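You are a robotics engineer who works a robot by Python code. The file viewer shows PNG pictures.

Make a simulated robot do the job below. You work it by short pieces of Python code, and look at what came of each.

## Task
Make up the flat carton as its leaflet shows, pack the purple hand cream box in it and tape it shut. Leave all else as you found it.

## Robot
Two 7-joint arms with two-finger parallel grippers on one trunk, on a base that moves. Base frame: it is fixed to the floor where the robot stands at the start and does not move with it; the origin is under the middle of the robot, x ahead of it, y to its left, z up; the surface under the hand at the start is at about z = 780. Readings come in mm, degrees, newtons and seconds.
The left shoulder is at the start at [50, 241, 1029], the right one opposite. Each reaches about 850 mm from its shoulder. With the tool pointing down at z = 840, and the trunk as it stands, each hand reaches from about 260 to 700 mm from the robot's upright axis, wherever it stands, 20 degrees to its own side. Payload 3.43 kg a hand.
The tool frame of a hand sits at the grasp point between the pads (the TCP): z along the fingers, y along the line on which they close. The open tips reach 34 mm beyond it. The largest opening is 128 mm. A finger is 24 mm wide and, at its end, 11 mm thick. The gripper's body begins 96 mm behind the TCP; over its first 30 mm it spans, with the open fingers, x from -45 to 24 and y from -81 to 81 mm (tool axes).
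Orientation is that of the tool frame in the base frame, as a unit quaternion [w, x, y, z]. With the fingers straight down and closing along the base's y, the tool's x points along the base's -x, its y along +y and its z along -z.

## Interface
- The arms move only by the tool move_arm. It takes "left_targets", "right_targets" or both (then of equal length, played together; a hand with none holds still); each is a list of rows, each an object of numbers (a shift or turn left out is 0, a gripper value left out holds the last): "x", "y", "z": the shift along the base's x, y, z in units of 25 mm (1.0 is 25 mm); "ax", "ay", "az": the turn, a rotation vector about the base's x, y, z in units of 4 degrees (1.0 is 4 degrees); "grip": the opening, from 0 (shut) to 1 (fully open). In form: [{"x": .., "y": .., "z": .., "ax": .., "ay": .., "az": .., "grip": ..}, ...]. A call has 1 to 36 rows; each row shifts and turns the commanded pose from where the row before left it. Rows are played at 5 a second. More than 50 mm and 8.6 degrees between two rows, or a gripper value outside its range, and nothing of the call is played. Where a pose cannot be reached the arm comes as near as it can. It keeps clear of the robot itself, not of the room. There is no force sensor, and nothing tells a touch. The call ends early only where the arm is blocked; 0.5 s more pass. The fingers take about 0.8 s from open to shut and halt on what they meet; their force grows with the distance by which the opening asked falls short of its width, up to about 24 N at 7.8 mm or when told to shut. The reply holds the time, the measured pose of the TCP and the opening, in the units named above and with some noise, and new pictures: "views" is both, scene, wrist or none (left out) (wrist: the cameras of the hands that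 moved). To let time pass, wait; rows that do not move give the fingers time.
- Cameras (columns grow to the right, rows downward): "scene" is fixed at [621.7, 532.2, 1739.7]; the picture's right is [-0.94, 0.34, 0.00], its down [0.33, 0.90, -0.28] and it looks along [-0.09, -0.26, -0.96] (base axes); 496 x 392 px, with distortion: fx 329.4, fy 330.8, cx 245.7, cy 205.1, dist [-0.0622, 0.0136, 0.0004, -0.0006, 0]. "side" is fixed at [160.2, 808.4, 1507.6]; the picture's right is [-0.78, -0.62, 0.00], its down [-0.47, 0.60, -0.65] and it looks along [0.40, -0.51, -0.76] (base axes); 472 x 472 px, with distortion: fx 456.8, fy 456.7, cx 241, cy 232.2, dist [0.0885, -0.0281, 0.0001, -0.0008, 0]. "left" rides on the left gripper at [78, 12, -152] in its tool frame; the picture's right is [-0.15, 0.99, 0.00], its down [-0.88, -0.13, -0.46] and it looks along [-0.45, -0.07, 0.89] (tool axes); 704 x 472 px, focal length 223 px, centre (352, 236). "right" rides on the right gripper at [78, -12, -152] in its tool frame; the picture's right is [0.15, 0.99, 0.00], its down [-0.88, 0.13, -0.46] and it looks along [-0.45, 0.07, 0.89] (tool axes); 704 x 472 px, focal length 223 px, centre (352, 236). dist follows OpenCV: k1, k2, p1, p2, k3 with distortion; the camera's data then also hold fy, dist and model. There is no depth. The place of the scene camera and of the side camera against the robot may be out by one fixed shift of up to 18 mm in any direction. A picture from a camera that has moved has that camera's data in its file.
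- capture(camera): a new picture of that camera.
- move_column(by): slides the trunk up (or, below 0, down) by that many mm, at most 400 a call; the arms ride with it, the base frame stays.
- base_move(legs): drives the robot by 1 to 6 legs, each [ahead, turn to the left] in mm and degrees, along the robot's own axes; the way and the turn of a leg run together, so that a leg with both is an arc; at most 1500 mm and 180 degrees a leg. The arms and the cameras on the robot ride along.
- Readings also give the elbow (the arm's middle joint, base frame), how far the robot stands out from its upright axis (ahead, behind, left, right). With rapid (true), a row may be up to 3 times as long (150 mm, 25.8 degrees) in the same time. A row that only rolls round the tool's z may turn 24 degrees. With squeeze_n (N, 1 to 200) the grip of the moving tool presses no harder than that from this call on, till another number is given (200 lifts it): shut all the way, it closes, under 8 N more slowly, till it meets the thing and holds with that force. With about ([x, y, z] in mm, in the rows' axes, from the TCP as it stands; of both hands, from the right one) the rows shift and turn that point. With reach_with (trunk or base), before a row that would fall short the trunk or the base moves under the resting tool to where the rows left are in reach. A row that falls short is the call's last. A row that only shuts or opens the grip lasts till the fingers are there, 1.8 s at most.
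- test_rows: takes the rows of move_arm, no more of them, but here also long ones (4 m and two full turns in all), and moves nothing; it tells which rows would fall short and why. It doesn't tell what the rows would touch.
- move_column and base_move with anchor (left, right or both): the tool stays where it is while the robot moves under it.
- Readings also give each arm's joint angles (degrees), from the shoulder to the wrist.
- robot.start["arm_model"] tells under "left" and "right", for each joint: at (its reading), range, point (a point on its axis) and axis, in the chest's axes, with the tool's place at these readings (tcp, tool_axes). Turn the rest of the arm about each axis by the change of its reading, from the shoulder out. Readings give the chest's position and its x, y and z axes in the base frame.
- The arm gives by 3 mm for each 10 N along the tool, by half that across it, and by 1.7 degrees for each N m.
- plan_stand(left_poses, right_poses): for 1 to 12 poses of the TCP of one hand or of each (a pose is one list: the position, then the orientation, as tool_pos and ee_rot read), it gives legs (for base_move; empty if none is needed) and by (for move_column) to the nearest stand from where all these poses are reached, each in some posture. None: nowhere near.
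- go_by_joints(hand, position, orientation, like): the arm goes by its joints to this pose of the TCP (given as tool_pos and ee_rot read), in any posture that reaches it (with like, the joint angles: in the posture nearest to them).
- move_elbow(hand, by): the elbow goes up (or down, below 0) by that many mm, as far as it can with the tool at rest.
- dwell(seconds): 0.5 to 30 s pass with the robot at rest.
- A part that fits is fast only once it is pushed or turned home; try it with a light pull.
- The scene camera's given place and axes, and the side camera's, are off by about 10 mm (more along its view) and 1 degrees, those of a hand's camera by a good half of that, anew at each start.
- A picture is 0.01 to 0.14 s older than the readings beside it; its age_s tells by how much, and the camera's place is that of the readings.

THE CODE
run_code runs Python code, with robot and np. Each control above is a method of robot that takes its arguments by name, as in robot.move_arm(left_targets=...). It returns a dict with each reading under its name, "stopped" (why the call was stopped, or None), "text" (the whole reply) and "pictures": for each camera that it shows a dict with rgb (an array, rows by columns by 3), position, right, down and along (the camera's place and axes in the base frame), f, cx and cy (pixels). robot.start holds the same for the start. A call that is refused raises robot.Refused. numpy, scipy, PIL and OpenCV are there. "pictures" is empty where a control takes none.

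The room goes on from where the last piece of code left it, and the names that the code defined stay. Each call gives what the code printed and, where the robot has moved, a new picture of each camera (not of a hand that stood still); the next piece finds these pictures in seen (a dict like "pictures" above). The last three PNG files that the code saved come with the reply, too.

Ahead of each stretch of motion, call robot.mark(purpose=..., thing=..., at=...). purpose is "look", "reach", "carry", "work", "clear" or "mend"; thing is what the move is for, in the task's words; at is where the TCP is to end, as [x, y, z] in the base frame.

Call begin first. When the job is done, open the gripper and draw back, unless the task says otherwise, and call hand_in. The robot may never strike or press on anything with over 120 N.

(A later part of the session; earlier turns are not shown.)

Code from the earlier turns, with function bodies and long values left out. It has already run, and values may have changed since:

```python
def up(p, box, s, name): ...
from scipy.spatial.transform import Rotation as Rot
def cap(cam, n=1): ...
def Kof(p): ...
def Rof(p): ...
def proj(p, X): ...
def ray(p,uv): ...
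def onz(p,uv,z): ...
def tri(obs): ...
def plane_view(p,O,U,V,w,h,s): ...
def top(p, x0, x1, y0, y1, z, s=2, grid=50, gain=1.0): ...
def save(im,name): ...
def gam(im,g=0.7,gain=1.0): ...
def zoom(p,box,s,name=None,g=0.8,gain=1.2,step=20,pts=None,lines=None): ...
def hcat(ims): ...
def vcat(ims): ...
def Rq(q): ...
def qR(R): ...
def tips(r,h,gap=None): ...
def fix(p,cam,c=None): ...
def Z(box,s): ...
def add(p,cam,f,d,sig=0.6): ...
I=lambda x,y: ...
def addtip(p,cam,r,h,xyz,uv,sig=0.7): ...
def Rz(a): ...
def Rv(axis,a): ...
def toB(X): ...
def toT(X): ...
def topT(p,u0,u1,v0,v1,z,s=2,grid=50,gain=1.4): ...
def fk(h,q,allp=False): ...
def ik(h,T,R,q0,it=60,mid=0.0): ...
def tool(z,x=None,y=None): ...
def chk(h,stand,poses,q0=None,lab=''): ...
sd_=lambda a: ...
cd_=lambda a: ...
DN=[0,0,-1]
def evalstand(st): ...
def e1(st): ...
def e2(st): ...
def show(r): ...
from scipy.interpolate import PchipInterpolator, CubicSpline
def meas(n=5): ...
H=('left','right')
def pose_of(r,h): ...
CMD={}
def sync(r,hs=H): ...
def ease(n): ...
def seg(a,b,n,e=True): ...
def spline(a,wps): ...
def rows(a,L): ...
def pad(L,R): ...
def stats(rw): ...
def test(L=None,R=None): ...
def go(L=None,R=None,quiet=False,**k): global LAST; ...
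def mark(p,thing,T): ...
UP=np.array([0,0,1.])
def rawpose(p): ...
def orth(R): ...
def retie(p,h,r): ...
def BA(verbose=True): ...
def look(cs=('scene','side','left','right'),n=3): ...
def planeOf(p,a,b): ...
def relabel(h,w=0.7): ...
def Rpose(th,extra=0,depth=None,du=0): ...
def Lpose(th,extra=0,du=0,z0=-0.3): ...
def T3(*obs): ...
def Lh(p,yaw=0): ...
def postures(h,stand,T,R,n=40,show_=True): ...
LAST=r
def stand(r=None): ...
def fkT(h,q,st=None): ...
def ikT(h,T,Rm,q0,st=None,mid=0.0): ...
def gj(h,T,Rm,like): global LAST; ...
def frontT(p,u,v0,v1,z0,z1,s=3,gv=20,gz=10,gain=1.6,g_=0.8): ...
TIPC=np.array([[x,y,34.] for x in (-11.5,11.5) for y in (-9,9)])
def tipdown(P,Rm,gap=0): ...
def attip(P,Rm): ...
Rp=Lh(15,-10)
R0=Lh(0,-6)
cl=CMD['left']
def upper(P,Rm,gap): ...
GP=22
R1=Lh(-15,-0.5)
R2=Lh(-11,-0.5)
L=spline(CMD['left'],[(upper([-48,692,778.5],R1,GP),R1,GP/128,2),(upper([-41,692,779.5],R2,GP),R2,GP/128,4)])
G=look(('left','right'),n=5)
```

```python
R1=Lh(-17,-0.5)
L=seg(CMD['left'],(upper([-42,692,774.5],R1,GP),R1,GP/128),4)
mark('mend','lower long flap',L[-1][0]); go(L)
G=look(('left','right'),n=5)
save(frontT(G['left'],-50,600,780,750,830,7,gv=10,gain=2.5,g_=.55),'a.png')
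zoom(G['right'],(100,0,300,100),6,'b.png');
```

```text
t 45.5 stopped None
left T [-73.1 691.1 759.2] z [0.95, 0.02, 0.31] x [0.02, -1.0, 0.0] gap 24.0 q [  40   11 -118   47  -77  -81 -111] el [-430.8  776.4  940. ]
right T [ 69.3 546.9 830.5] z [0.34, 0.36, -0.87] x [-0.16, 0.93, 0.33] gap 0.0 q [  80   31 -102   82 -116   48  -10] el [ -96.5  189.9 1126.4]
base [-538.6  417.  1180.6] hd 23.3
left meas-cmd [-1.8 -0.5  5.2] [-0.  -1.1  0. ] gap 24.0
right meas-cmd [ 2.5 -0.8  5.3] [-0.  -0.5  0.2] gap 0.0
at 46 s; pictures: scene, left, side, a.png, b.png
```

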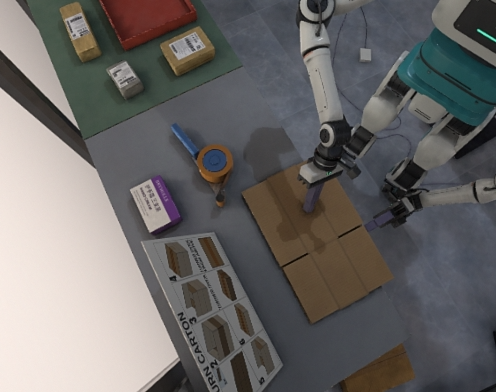

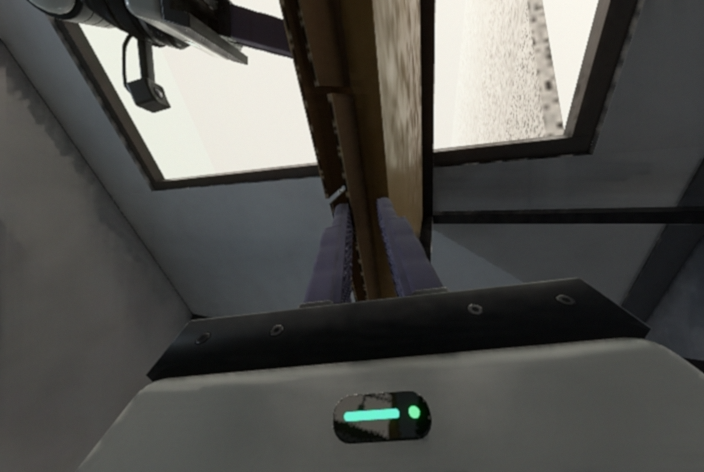

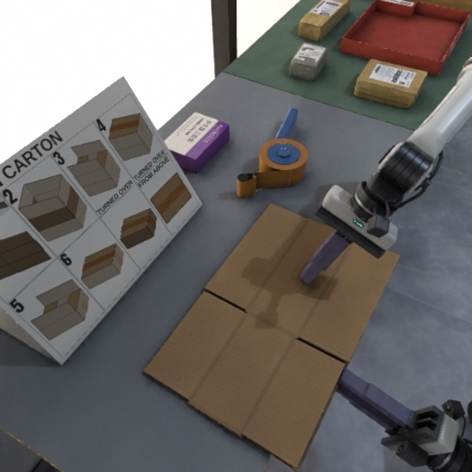

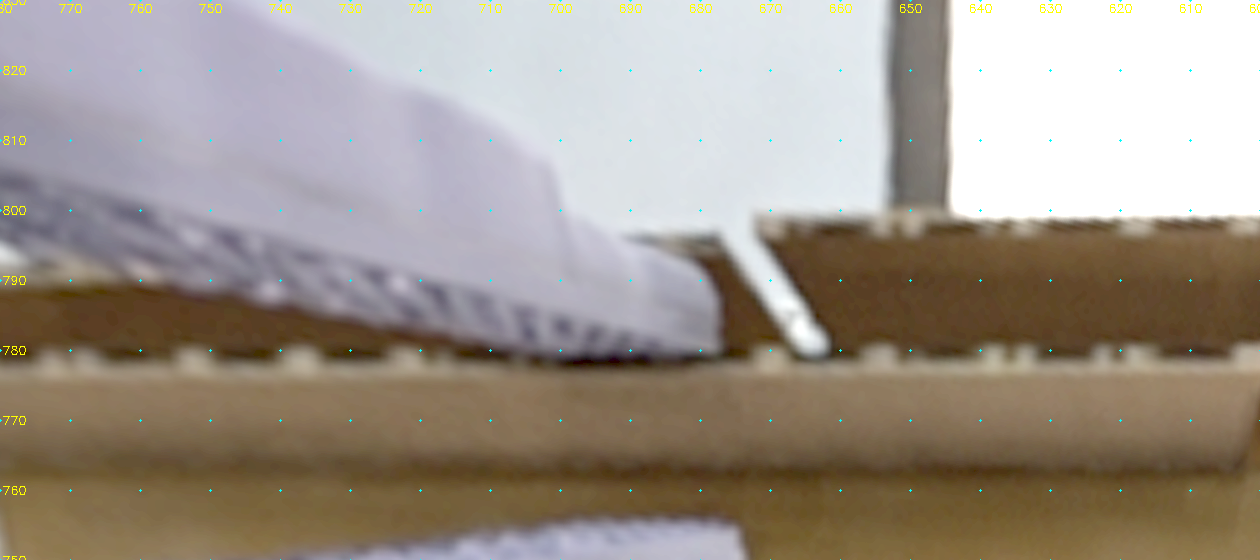

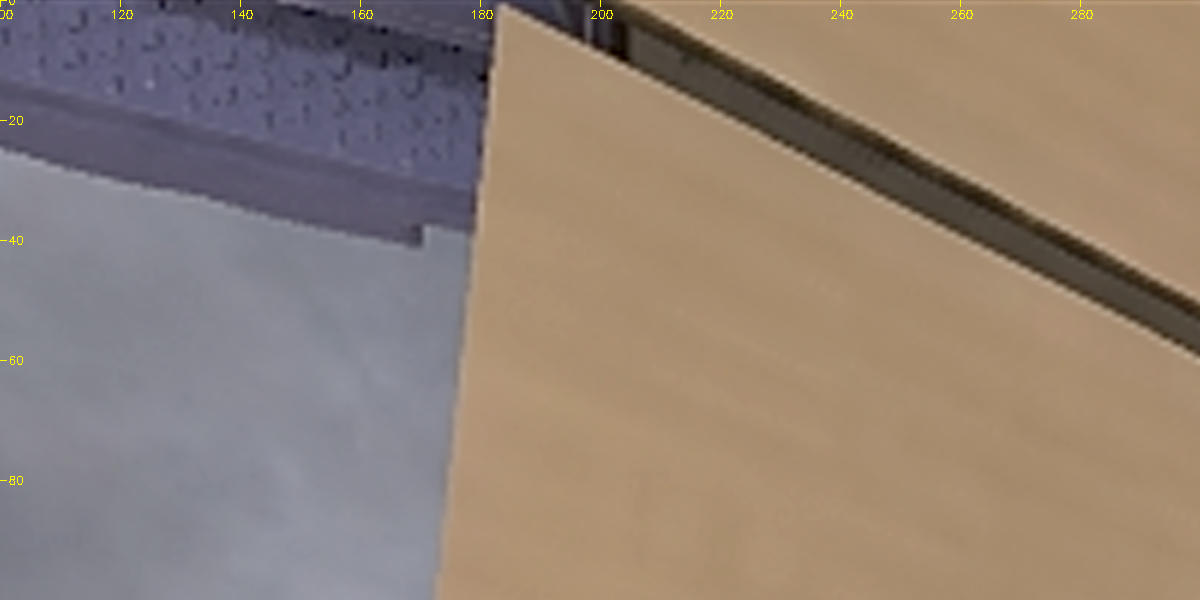

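```python
Ra=Lh(10,-0.5); Rb=Lh(2,-0.5)
L=seg(CMD['left'],(upper([-42,692,775.5],Ra,GP),Ra,GP/128),6)
L+=spline(L[-1],[(upper([-37,692,784],Ra,GP),Ra,GP/128,3),(upper([-24,692,785],Rb,GP),Rb,GP/128,4)])
cr=CMD['right']; R=[cr]*6+seg(cr,(cr[0]-UP*2.5,cr[1],0),2)
if test(L,R):
    mark('work','lower long flap',L[-1][0]); go(L,R)
G=look(('left','right','scene'),n=5)
save(frontT(G['left'],-48,600,780,750,830,7,gv=10,gain=2.5,g_=.55),'a.png')
save(vcat([topT(G[c],-100,260,380,900,792,2,grid=20,gain=1.5) for c in ('scene',)]),'b.png')
```

```text
left 13 max 5 mm 5.5 deg
right 13 max 1 mm 0.0 deg
every row is in reach
t 48.5 stopped None
left T [-60.5 691.4 776.4] z [1.0, 0.02, -0.03] x [0.02, -1.0, -0.0] gap 22.3 q [  52   25 -116   79  -61  -64 -133] el [-434.4  853.9  992.6]
right T [ 68.8 547.6 827.2] z [0.33, 0.36, -0.87] x [-0.16, 0.93, 0.33] gap 0.0 q [  80   31 -102   82 -116   47  -10] el [ -98.2  191.9 1128.8]
base [-538.6  417.  1180.8] hd 23.3
left meas-cmd [-2.1 -0.   1.2] [ 0.  -0.3 -0.1] gap 22.3
right meas-cmd [ 2.  -0.1  4.5] [-0.  -0.3  0.2] gap 0.0
at 48 s; pictures: scene, right, left, side, a.png, b.png
```

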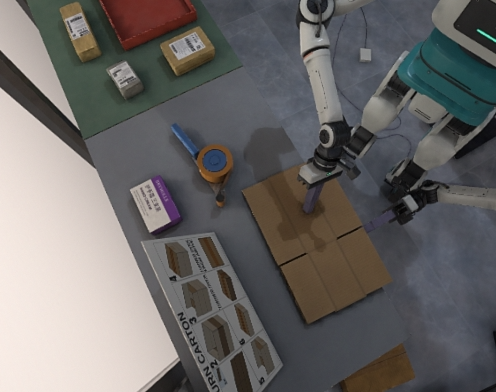

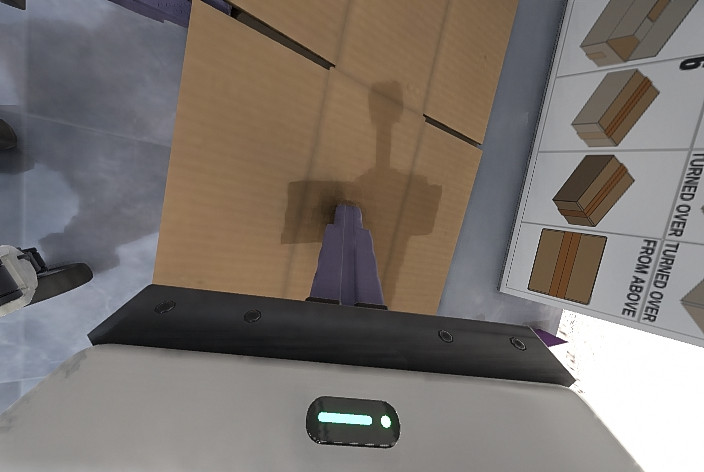

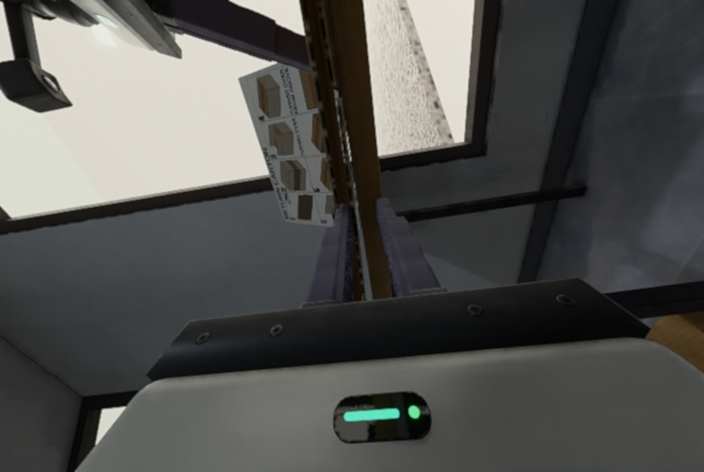

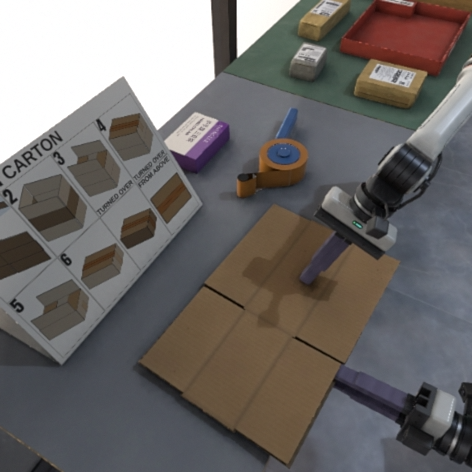

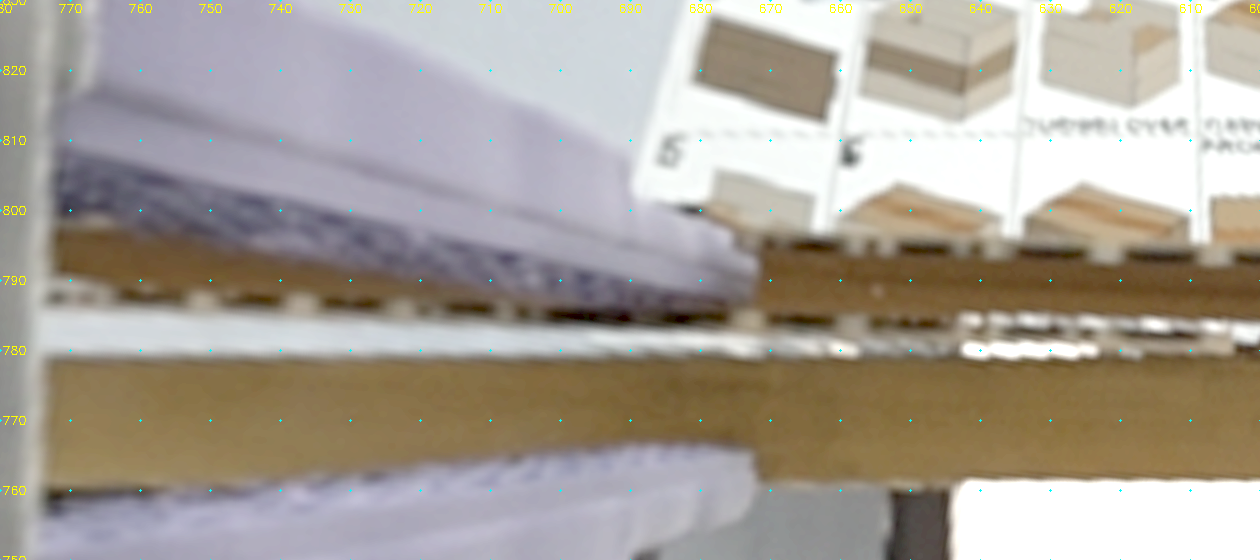

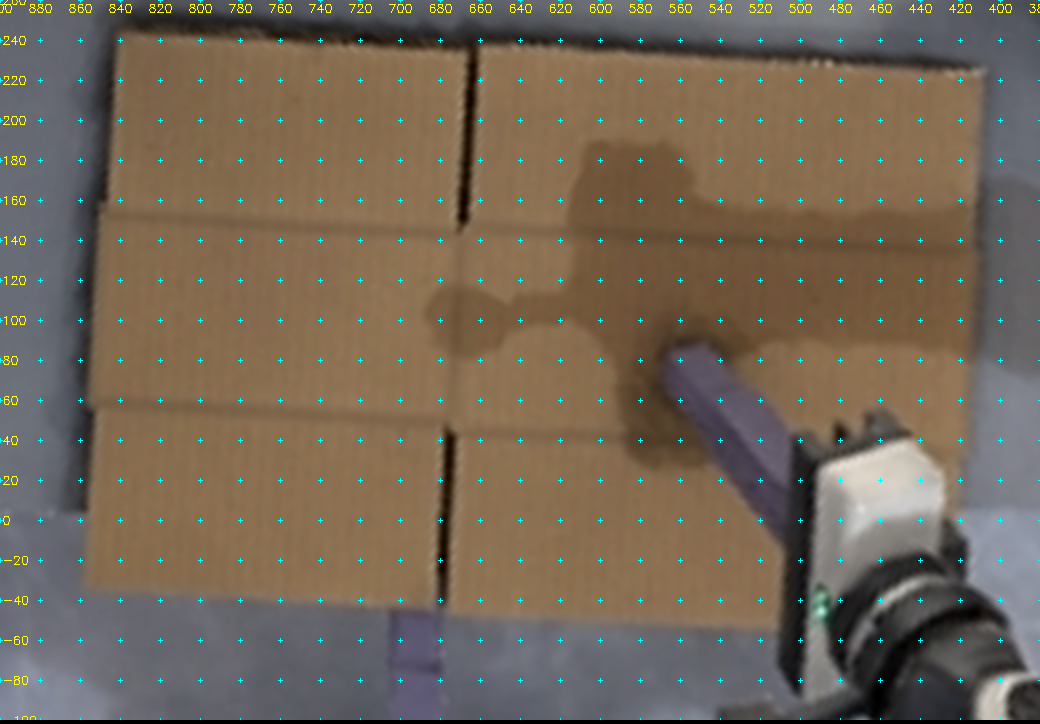

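```python
Rl=Lh(0,-0.5)
cl=CMD['left']
L=[(upper([-24,692,z],Rl,gp),Rl,max(gp-3,0)/128) for gp,z in ((20,785),(15,785),(9,785),(4,785),(3,785))]
L[-1]=(L[-1][0],Rl,0.0); L+=[L[-1]]*2
mark('work','lower long flap',L[-1][0]); go(L,quiet=True)
av=np.array([sd_(2.9),cd_(2.9),0]); au=np.array([av[1],-av[0],0])
P0n=np.array([55,413.0,780])
def Rp0(th,extra=0,tilt=28,depth=None):
    lam=np.interp(th,[3,30,120],[0,20,20])
    Rm=Rv(au,lam)@Rv(av,-tilt)@tool(DN,x=av)
    P3=P0n+av*181+UP*3
    if depth is None: depth=np.interp(th,[0,30,65],[6,10,25])
    d=-av*cd_(th)+UP*sd_(th); n=-av*sd_(th)-UP*cd_(th)
    if th<90-lam: c=P3+d*181+n*3+Rm[:,2]*depth+Rm[:,0]*extra
    else: c=P3+d*(181-depth)+n*(3-extra)
    return (c-Rm@np.array([12,0,34.]),Rm,0.0)
p=Rp0(2,-6,depth=-1); print(p[0],p[1][:,2],min(((TIPC*[1,1.2,1])@p[1].T+p[0])[:,2]), Rp0(60)[1][:,2])
```

```text
left meas-cmd [-0.9  0.1  0.6] [ 0.9 -0.   0.2] gap 2.7
right meas-cmd [2.1 0.1 4.9] [-0.  -0.3  0.2] gap 0.0
[ 37.7 395.9 817.2] [ 0.5 -0.  -0.9] 782.1312911368668 [ 0.5  0.3 -0.8]
at 50 s; pictures: scene, left, side
```

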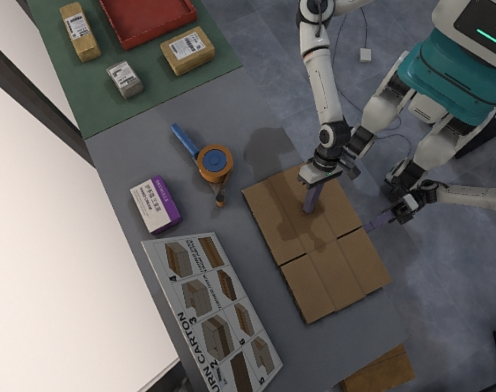

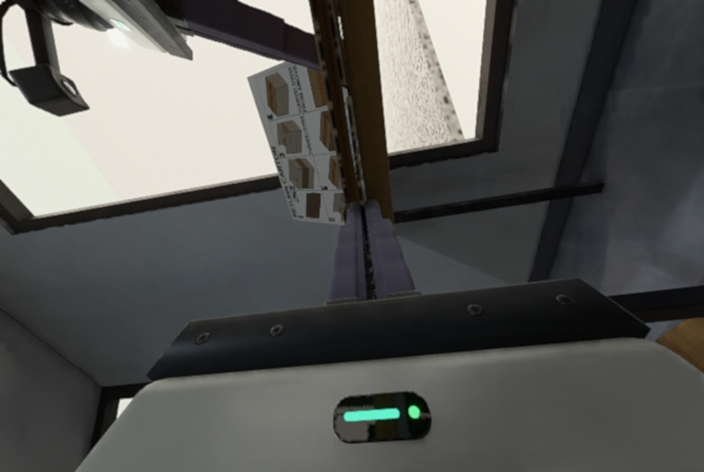

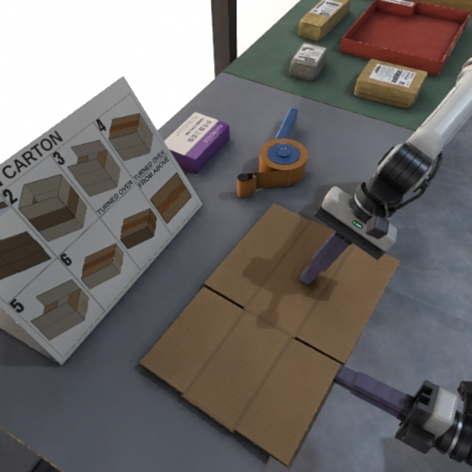

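```python
cr=CMD['right']; cl=CMD['left']
p0=Rp0(2,-6,depth=-1.5)
R=spline(cr,[(cr[0]+np.array([-3,-15,25]),cr[1],0,2),(p0[0]+np.array([3,12,40]),p0[1],0,5),(p0[0]+np.array([0,-4,12]),p0[1],0,2),(p0[0],p0[1],0,2)])
R+=seg(p0,Rp0(2,5,depth=-1.5),3)
for th,ex,dp in [(3.5,5.5,-1.5),(6,5.5,-1.5),(9,5,-1.5),(13,5,-1),(17,4.5,0),(21,4,1),(25,3.5,2),(28,3,3)]: R.append(Rp0(th,ex,depth=dp))
L=[cl]*2+seg(cl,(cl[0]-UP*2,cl[1],0),2)
if test(L,R):
    mark('work','flat carton',R[-1][0]); go(L,R)
```

```text
left 22 max 1 mm 0.0 deg
right 22 max 32 mm 7.1 deg
every row is in reach
t 55.1 stopped None
left T [-58.  689.8 782. ] z [1.0, 0.02, 0.0] x [0.02, -1.0, -0.0] gap 2.6 q [  51   25 -115   79  -62  -65 -133] el [-434.6  851.7  993.2]
right T [ 42.1 416.  889.3] z [0.48, 0.25, -0.84] x [0.05, 0.95, 0.31] gap 0.0 q [  87   54 -104  113 -129   59   12] el [-128.3   70.4 1162.7]
base [-538.6  417.  1177.8] hd 23.3
left meas-cmd [ 0.  -1.6  0.5] [ 0.2 -0.1  0.3] gap 2.6
right meas-cmd [ 1.5 -0.2  0.9] [-0.2  0.1 -0.1] gap 0.0
at 55 s; pictures: scene, right, side
```

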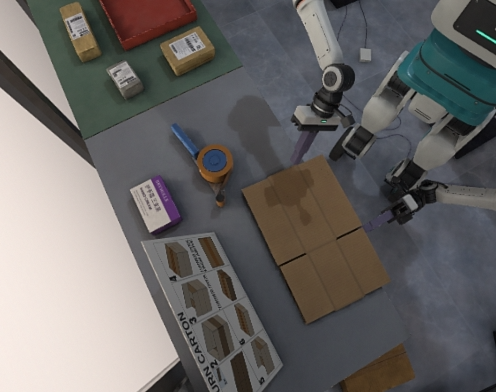

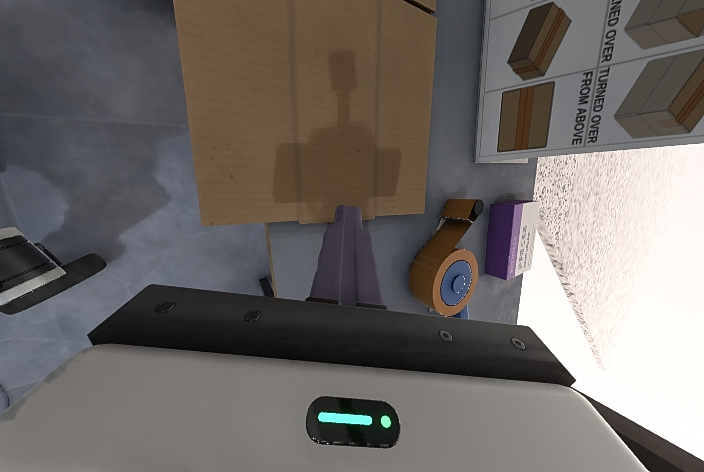

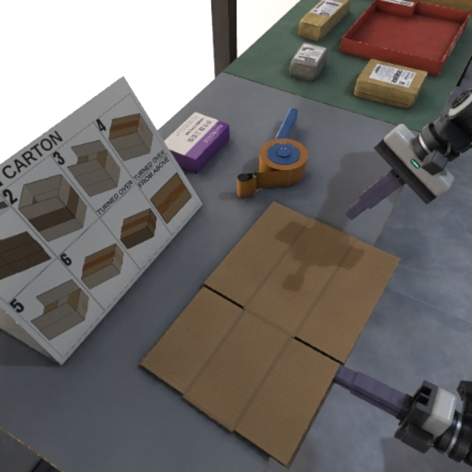

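```python
G=look(('right','scene','side'),n=4)
save(vcat([topT(G[c],-80,260,380,900,791,2,grid=20,gain=1.4) for c in ('scene','right')]),'b.png')
```

```text
at 55 s; pictures: b.png
```

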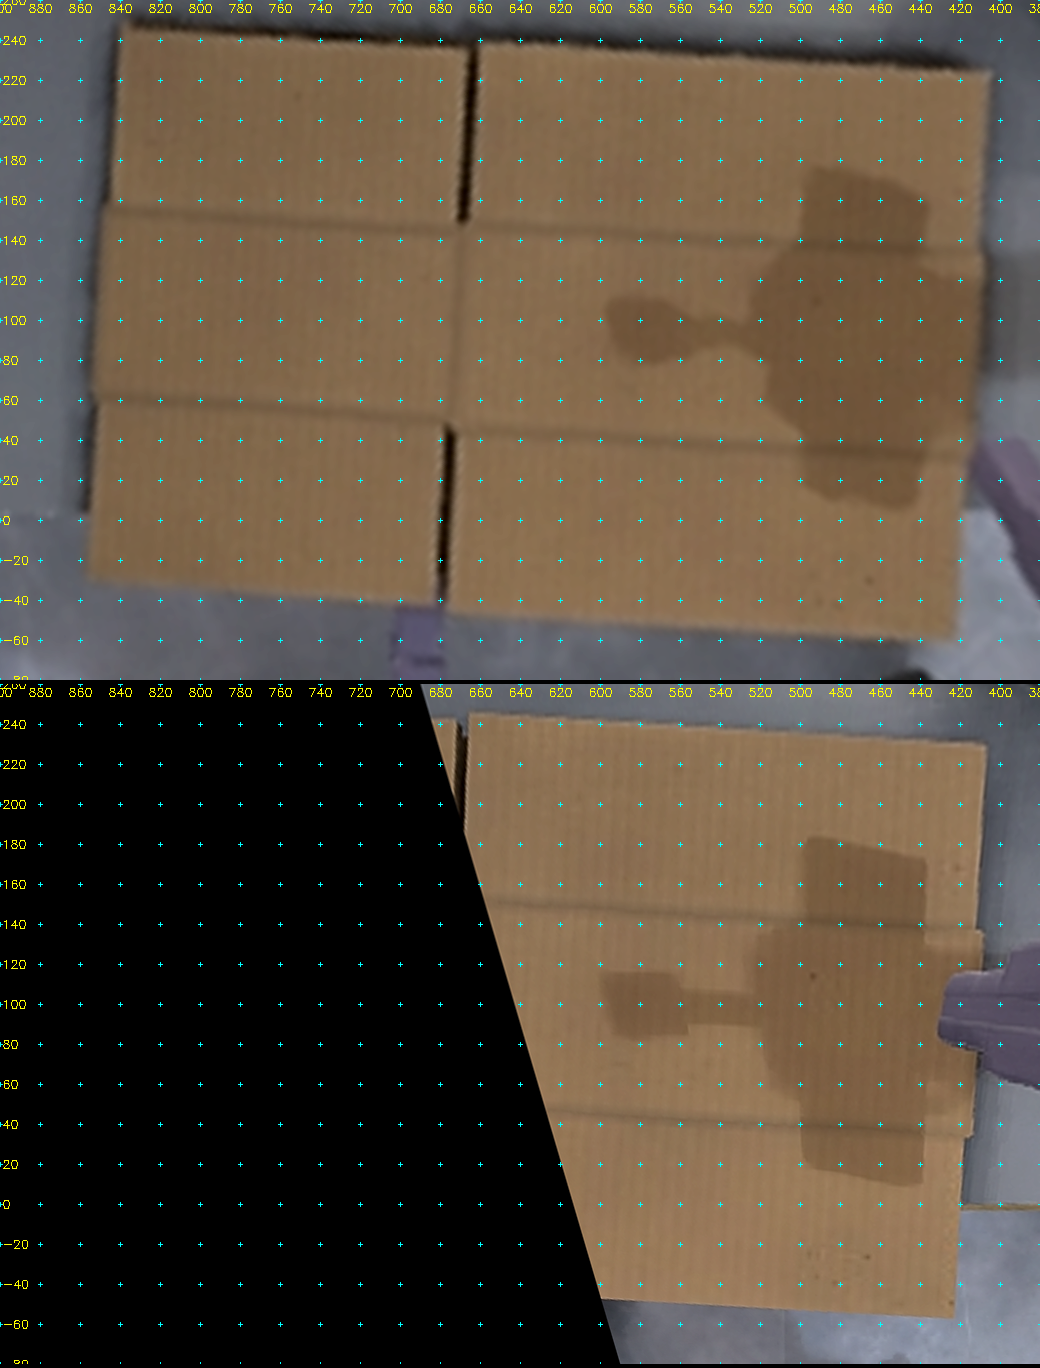

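```python
av=np.array([sd_(3.4),cd_(3.4),0]); au=np.array([av[1],-av[0],0])
P0n=np.array([68,412.2,780]); P2n=P0n+av*441
L0=CMD['left']
def roll(p,rho):
    M=Rv(au,-rho); return (P2n+M@(p[0]-P2n),M@p[1],p[2])
R45=Rv(au,45)@tool(DN,x=av)
def Rp0(th,rho=0,extra=0,depth=22):
    M=Rv(au,-rho); P3=P2n+M@(-av*260+UP*3)
    d=M@(-av*cd_(th)+UP*sd_(th)); n=M@(-av*sd_(th)-UP*cd_(th))
    if th+rho<45: c=P3+d*181+n*3+R45[:,2]*depth+R45[:,0]*extra
    else: c=P3+d*(181-depth)+n*(3-extra)
    return (c-R45@np.array([12,0,34.]),R45,0.0)
p0=Rp0(2,4,-1.5); print(p0[0],min((TIPC@p0[1].T+p0[0])[:,2]))
cr=CMD['right']
R=spline(cr,[(p0[0]-av*45+UP*30,R45,0,5),(p0[0]-av*36+UP*1,R45,0,2),(p0[0],R45,0,4)])
L=seg(L0,roll(L0,4),5); L+=[L[-1]]*6
for th,rho in [(5,3.8),(9,3.2),(14,2.3),(19,1.3),(24,0.5),(29,0),(33,0),(35,0)]:
    R.append(Rp0(th,rho)); L.append(roll(L0,rho))
if test(L,R):
    mark('work','flat carton',R[-1][0]); go(L,R)
```

```text
[ 67.  395.7 816. ] 783.8314427738247
left 19 max 3 mm 1.0 deg
right 19 max 25 mm 12.3 deg
every row is in reach
Traceback (most recent call last):
  File "code45", line 21, in <module>
    mark('work','flat carton',R[-1][0]); go(L,R)
                                         ~~^^^^^
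  File "code18", line 52, in go
    r=robot.move_arm(**kw,**k); LAST=r
Refused: row 1 steps farther than a row can; nothing moved
at 55 s; pictures: scene, side
```

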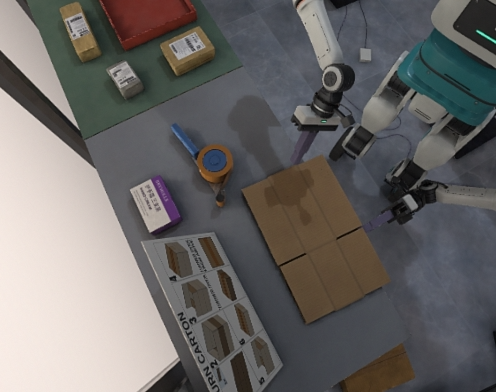

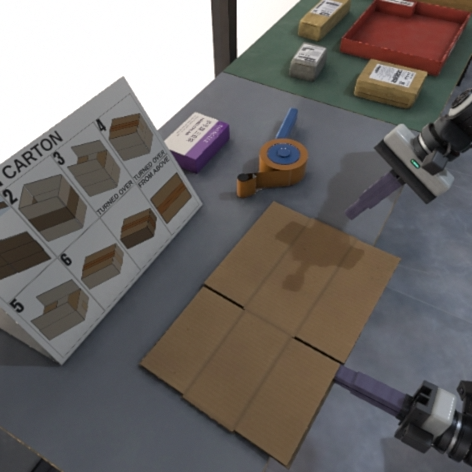

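```python
from scipy.interpolate import CubicHermiteSpline
def spline(a,wps):
    P=[a]+[w[:3] for w in wps]; t=np.r_[0,np.cumsum([w[3] for w in wps])].astype(float)
    if len(P)==2: return seg(P[0],P[1],int(t[-1]))
    tt=np.arange(1,t[-1]+1)
    Q=[Rot.from_matrix(p[1]).as_quat() for p in P]
    for i in range(1,len(Q)):
        if Q[i]@Q[i-1]<0: Q[i]=-Q[i]
    X=np.array([np.r_[p[0],p[2],q] for p,q in zip(P,Q)],float)
    d=PchipInterpolator(t,X).derivative()(t)
    d[0]=0.5*(X[1]-X[0])/(t[1]-t[0]); d[-1]=0.4*(X[-1]-X[-2])/(t[-1]-t[-2])
    Xi=CubicHermiteSpline(t,X,d)(tt)
    return [(x[:3],Rot.from_quat(x[4:]).as_matrix(),float(np.clip(x[3],0,1))) for x in Xi]
def pad(L,R):
    n=max(len(L or []),len(R or []))
    f=lambda X:None if X is None else list(X)+[X[-1]]*(n-len(X))
    Xs={'left':f(L),'right':f(R)}; out={h:([] if Xs[h] is not None else None) for h in H}
    for i in range(n):
        k=1
        for h in H:
            if Xs[h] is None: continue
            a=Xs[h][i-1] if i else CMD[h]; b=Xs[h][i]
            k=max(k,int(np.ceil(np.linalg.norm(b[0]-a[0])/49)),int(np.ceil(np.degrees(Rot.from_matrix(b[1]@a[1].T).magnitude())/8.5)))
        for h in H:
            if Xs[h] is None: continue
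            a=Xs[h][i-1] if i else CMD[h]; out[h]+=seg(a,Xs[h][i],k,False)
    return out['left'],out['right'],max(len(out[h] or []) for h in H)
R=spline(cr,[(p0[0]-av*45+UP*30,R45,0,6),(p0[0]-av*36+UP*1,R45,0,2),(p0[0],R45,0,4)])
L=seg(L0,roll(L0,4),5); L+=[L[-1]]*7
for th,rho in [(5,3.8),(9,3.2),(14,2.3),(19,1.3),(24,0.5),(29,0),(33,0),(35,0)]:
    R.append(Rp0(th,rho)); L.append(roll(L0,rho))
if test(L,R):
    mark('work','flat carton',R[-1][0]); go(L,R)
```

```text
left 21 max 3 mm 1.0 deg
right 21 max 17 mm 8.3 deg
every row is in reach
t 59.7 stopped None
left T [-58.4 691.8 782.1] z [1.0, 0.02, 0.0] x [0.02, -1.0, 0.0] gap 2.6 q [  51   25 -115   79  -62  -65 -132] el [-433.9  851.9  991. ]
right T [ 70.1 426.6 885. ] z [0.04, 0.7, -0.71] x [0.04, 0.71, 0.7] gap 0.0 q [ 79  58 -97  84 -55  42 -60] el [-141.2   54.4 1141.5]
base [-538.6  417.  1178.1] hd 23.3
left meas-cmd [-0.4  0.4  0.6] [-0.1 -0.1  0.4] gap 2.6
right meas-cmd [1.3 0.4 0.6] [-0.3 -0.   0. ] gap 0.0
at 60 s; pictures: scene, right, side
```

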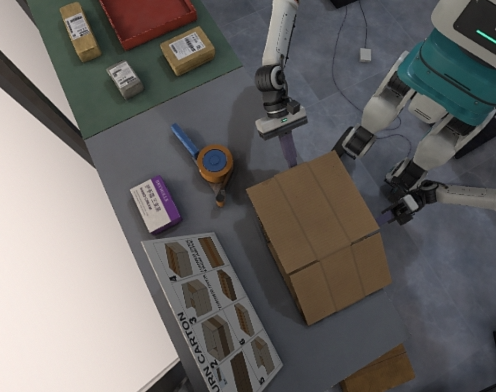

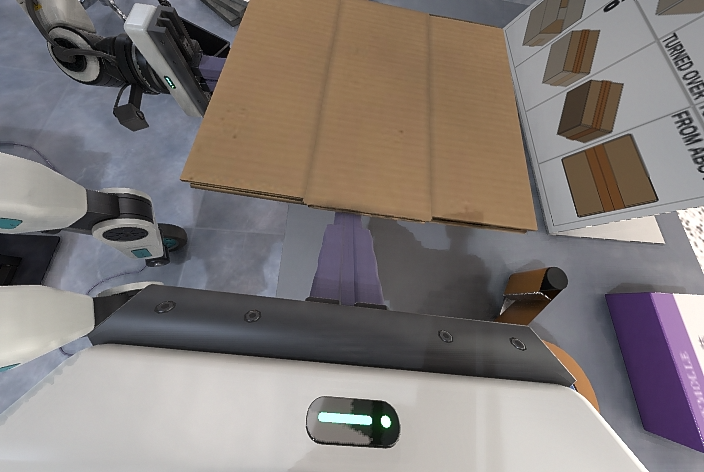

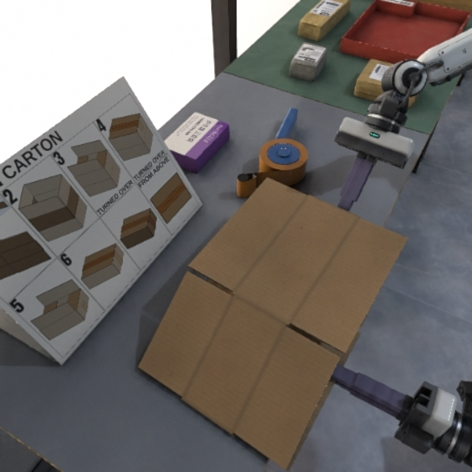

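```python
R=[Rp0(th,0,depth=np.interp(th,[35,60],[22,28])) for th in (40,47,55,63,71,79,86,92,97,100,100)]
if test(None,R):
    mark('work','carton',R[-1][0]); go(None,R)
G1=look()
R=[Rp0(th,0,depth=28) for th in (97,92,87,83,80)]
mark('clear','carton',R[-1][0]); go(None,R)
G=look()
save(hcat([frontT(G1['left'],-45,540,900,760,1000,1.9,gain=1.5),frontT(G['left'],-45,540,900,760,1000,1.9,gain=1.5)]),'a.png')
save(hcat([G1['right']['rgb'],G['right']['rgb']]),'b.png')
```

```text
right 11 max 22 mm 0.0 deg
every row is in reach
t 62.2 stopped None
left T [-58.6 691.  781.5] z [1.0, 0.02, 0.0] x [0.02, -1.0, 0.0] gap 2.6 q [  50   24 -115   77  -63  -65 -132] el [-432.4  845.   995.5]
right T [ 79.3 584.4 949.8] z [0.04, 0.71, -0.71] x [0.04, 0.71, 0.71] gap 0.0 q [ 87  35 -97  72 -62  42 -41] el [ -96.9  173.  1166.4]
base [-538.6  417.  1185.7] hd 23.3
left meas-cmd [-0.6 -0.4 -0. ] [0.  0.  0.4] gap 2.6
right meas-cmd [1.1 0.5 0. ] [-0.1  0.1  0.3] gap 0.0
t 63.6 stopped None
left T [-58.5 691.  781.5] z [1.0, 0.02, 0.0] x [0.02, -1.0, 0.0] gap 2.6 q [  51   25 -115   79  -62  -65 -133] el [-434.   852.4  990.2]
right T [ 75.8 530.9 948.7] z [0.04, 0.71, -0.71] x [0.04, 0.71, 0.71] gap 0.0 q [ 87  44 -96  79 -62  44 -43] el [-104.2  124.8 1166.1]
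base [-538.6  417.  1179.2] hd 23.3
left meas-cmd [-0.5 -0.4 -0. ] [-0.1 -0.1  0.3] gap 2.6
right meas-cmd [ 0.8  0.  -0. ] [-0.  -0.   0.1] gap 0.0
at 64 s; pictures: scene, right, side, a.png, b.png
```

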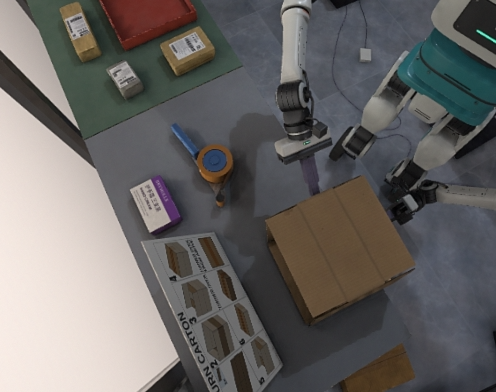

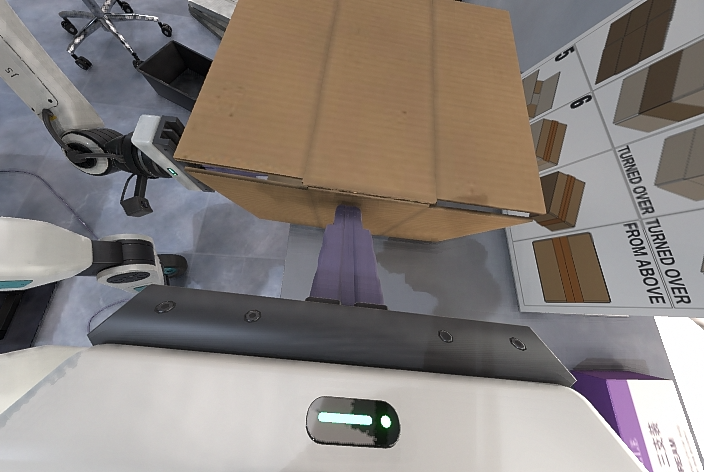

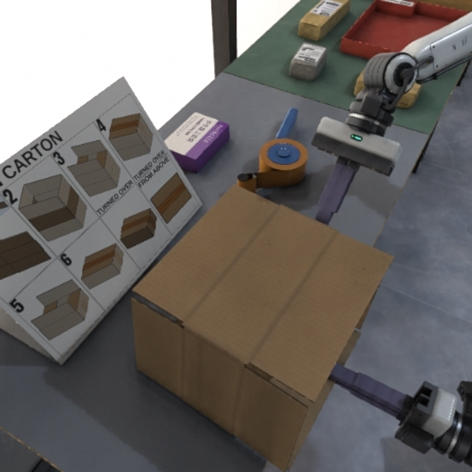

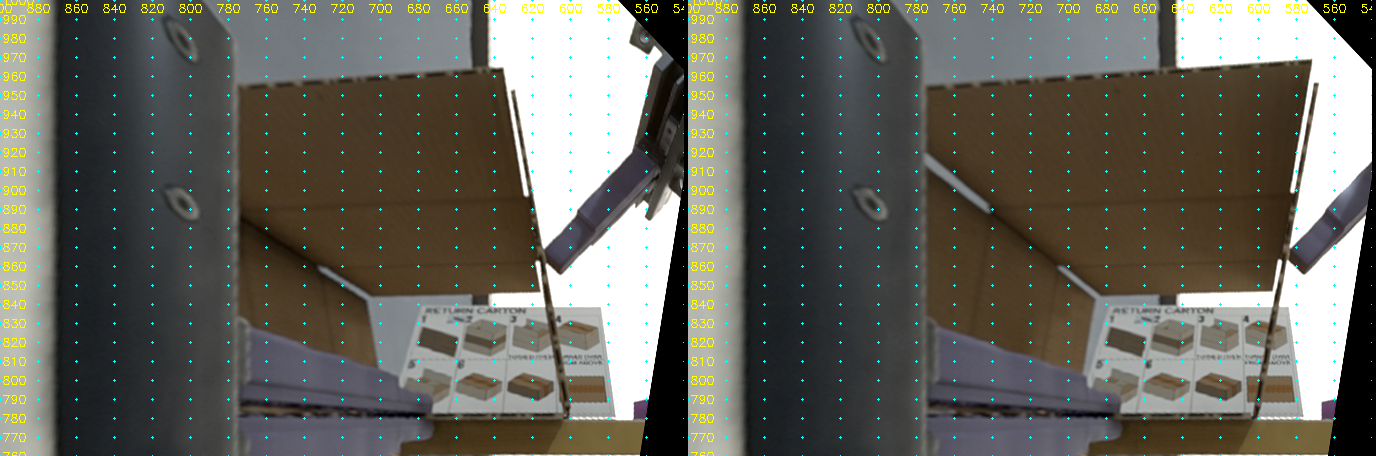

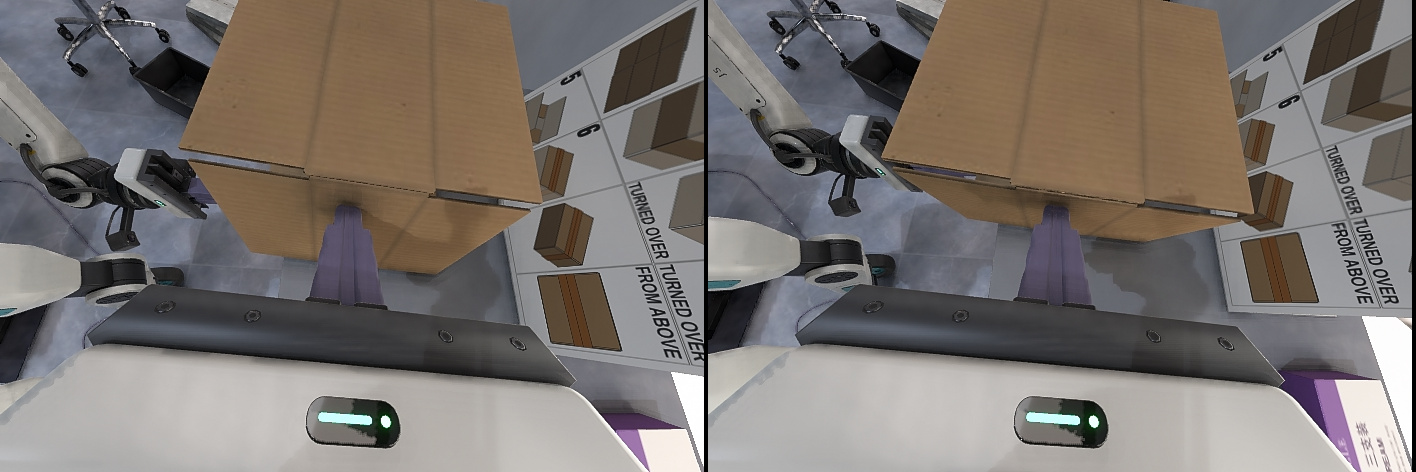

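```python
R=[Rp0(th,0,depth=28) for th in (77,72,66,60,56,54)]
mark('look','carton',R[-1][0]); go(None,R)
G=look()
save(frontT(G['left'],-45,440,800,760,1000,3,gain=1.5),'a.png')
```

```text
t 65.3 stopped None
left T [-58.4 690.9 781.6] z [1.0, 0.02, -0.0] x [0.02, -1.0, 0.0] gap 2.6 q [  51   25 -115   79  -62  -65 -132] el [-434.4  853.7  990.6]
right T [ 71.5 468.3 919.7] z [0.04, 0.71, -0.71] x [0.04, 0.71, 0.71] gap 0.0 q [ 82  53 -95  84 -60  44 -50] el [-124.3   75.8 1149.2]
base [-538.6  417.  1179.2] hd 23.3
left meas-cmd [-0.4 -0.5  0.1] [-0.2  0.1  0.1] gap 2.6
right meas-cmd [ 0.2  0.1 -0.9] [-0.1  0.1  0.3] gap 0.0
at 65 s; pictures: scene, right, side, a.png
```

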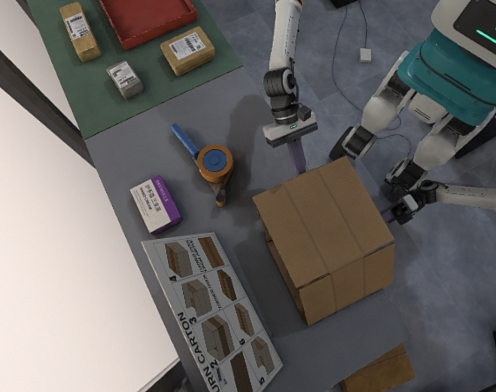

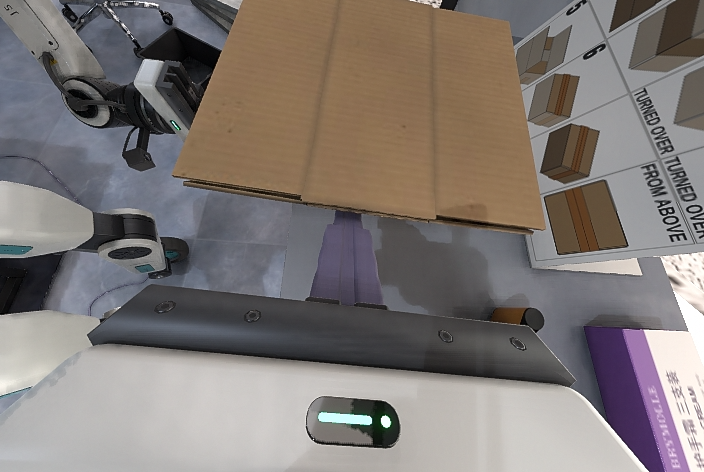

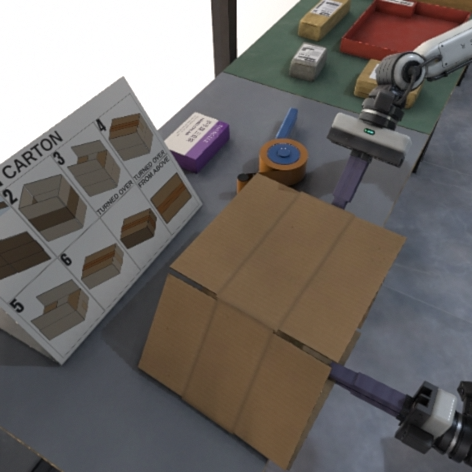

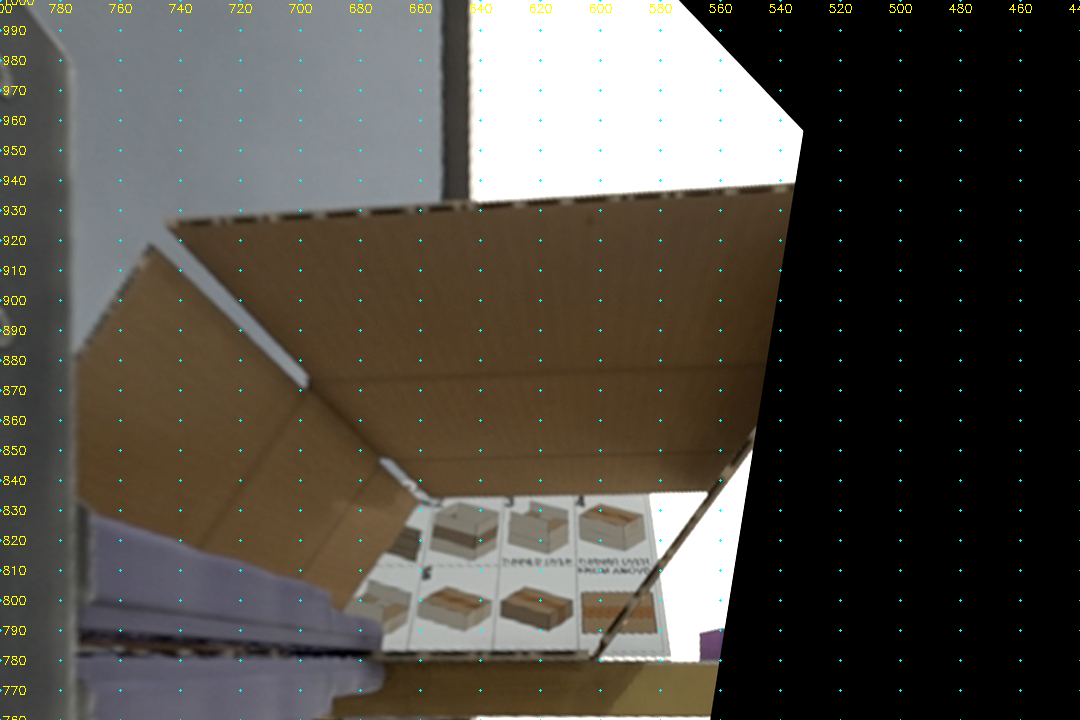

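```python
# carton model. frame: origin = inner corner P3 (near-right) at the long wall's first crease; x along tube axis (away from pinched end), y along the long wall (to P2), z into the tube
CL,CW,CH,CF=257.,177.,101.,90.
def carton(O,Rm,th,fl=None,t=0):
    """outline polygons; fl: fold angles of flaps dict, ends 0 (x=0) and 1 (x=CH)"""
    fl=fl or {}
    d=np.array([0,-cd_(th),sd_(th)]); y=np.array([0,1.,0]); x=np.array([1.,0,0])
    P3=np.zeros(3); P2=y*CL; P0=d*CW; P1=P2+P0; out=[]
    for nm,a,b,n,s in (('N',P3,P2,np.array([0,0,1.]),0),('L',P2,P1,-np.cross(d,x)*1.0,3),('F',P1,P0,np.array([0,0,-1.]),0),('R',P0,P3,np.cross(d,x)*1.0,3)):
        e=(b-a)/np.linalg.norm(b-a); n=n/np.linalg.norm(n)
        out.append([a+x*s,b+x*s,b+x*(CH-s),a+x*(CH-s),a+x*s])
        for end,x0,sg in ((0,s,-1),(1,CH-s,1)):
            f=fl.get(nm+str(end),0); v=(x*sg*cd_(f)+n*sd_(f))*CF
            p,q=a+x*x0+e*2,b+x*x0-e*2; out.append([p,p+v,q+v,q])
    return [np.array(P)@Rm.T+O for P in out]
Rc0=np.c_[au,av,UP]; Oc0=np.array([43.5,596.5,783.])
ln=[toB(P) for P in carton(Oc0,Rc0,54)]
save(hcat([zoom(G['scene'],(230,130,420,340),3.4,lines=ln),zoom(G['side'],(120,160,430,472),2.3,lines=ln)]),'a.png')
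save(vcat([zoom(G['right'],(100,0,704,300),2,lines=ln),zoom(G['left'],(100,0,500,330),2,lines=ln,gain=2)]),'b.png')
q0=np.array(LAST['left_joint angles'])
Rend=Rv([0,1,0],90)@CMD['left'][1]
q1,e=ikT('left',[-170,640,1085],Rend,[105,25,-95,110,-90,100,-50]); print(q1,e)
for t in np.linspace(0,1,11):
    T,Rm,P=fkT('left',q0+(q1-q0)*t); print(T,np.round(Rm[:,2],2).tolist(),np.round(Rm[:,0],2).tolist())
```

```text
[106.7  20.9 -85.2  94.1 -74.  100.1 -38. ] 1.2483225669782478e-06
[-58.8 692.6 781.7] [1.0, 0.02, -0.0] [0.02, -1.0, 0.0]
[-19.7 648.6 807.4] [0.98, -0.18, -0.08] [-0.17, -0.97, 0.16]
[  2.6 605.6 836.7] [0.92, -0.37, -0.16] [-0.31, -0.9, 0.3]
[  8.7 567.7 866.9] [0.81, -0.53, -0.25] [-0.4, -0.81, 0.42]
[  0.6 539.1 895.9] [0.67, -0.64, -0.36] [-0.44, -0.74, 0.51]
[-18.4 522.7 922.9] [0.52, -0.7, -0.49] [-0.42, -0.71, 0.56]
[-44.8 520.7 948.4] [0.37, -0.68, -0.63] [-0.37, -0.73, 0.57]
[-75.1 533.5 974.3] [0.23, -0.59, -0.77] [-0.29, -0.8, 0.52]
[-106.7  559.8 1003.6] [0.13, -0.43, -0.89] [-0.21, -0.89, 0.4]
[-138.2  596.7 1039.5] [0.05, -0.23, -0.97] [-0.11, -0.97, 0.22]
[-170.  640. 1085.] [0.0, 0.02, -1.0] [-0.0, -1.0, -0.02]
at 65 s; pictures: a.png, b.png
```

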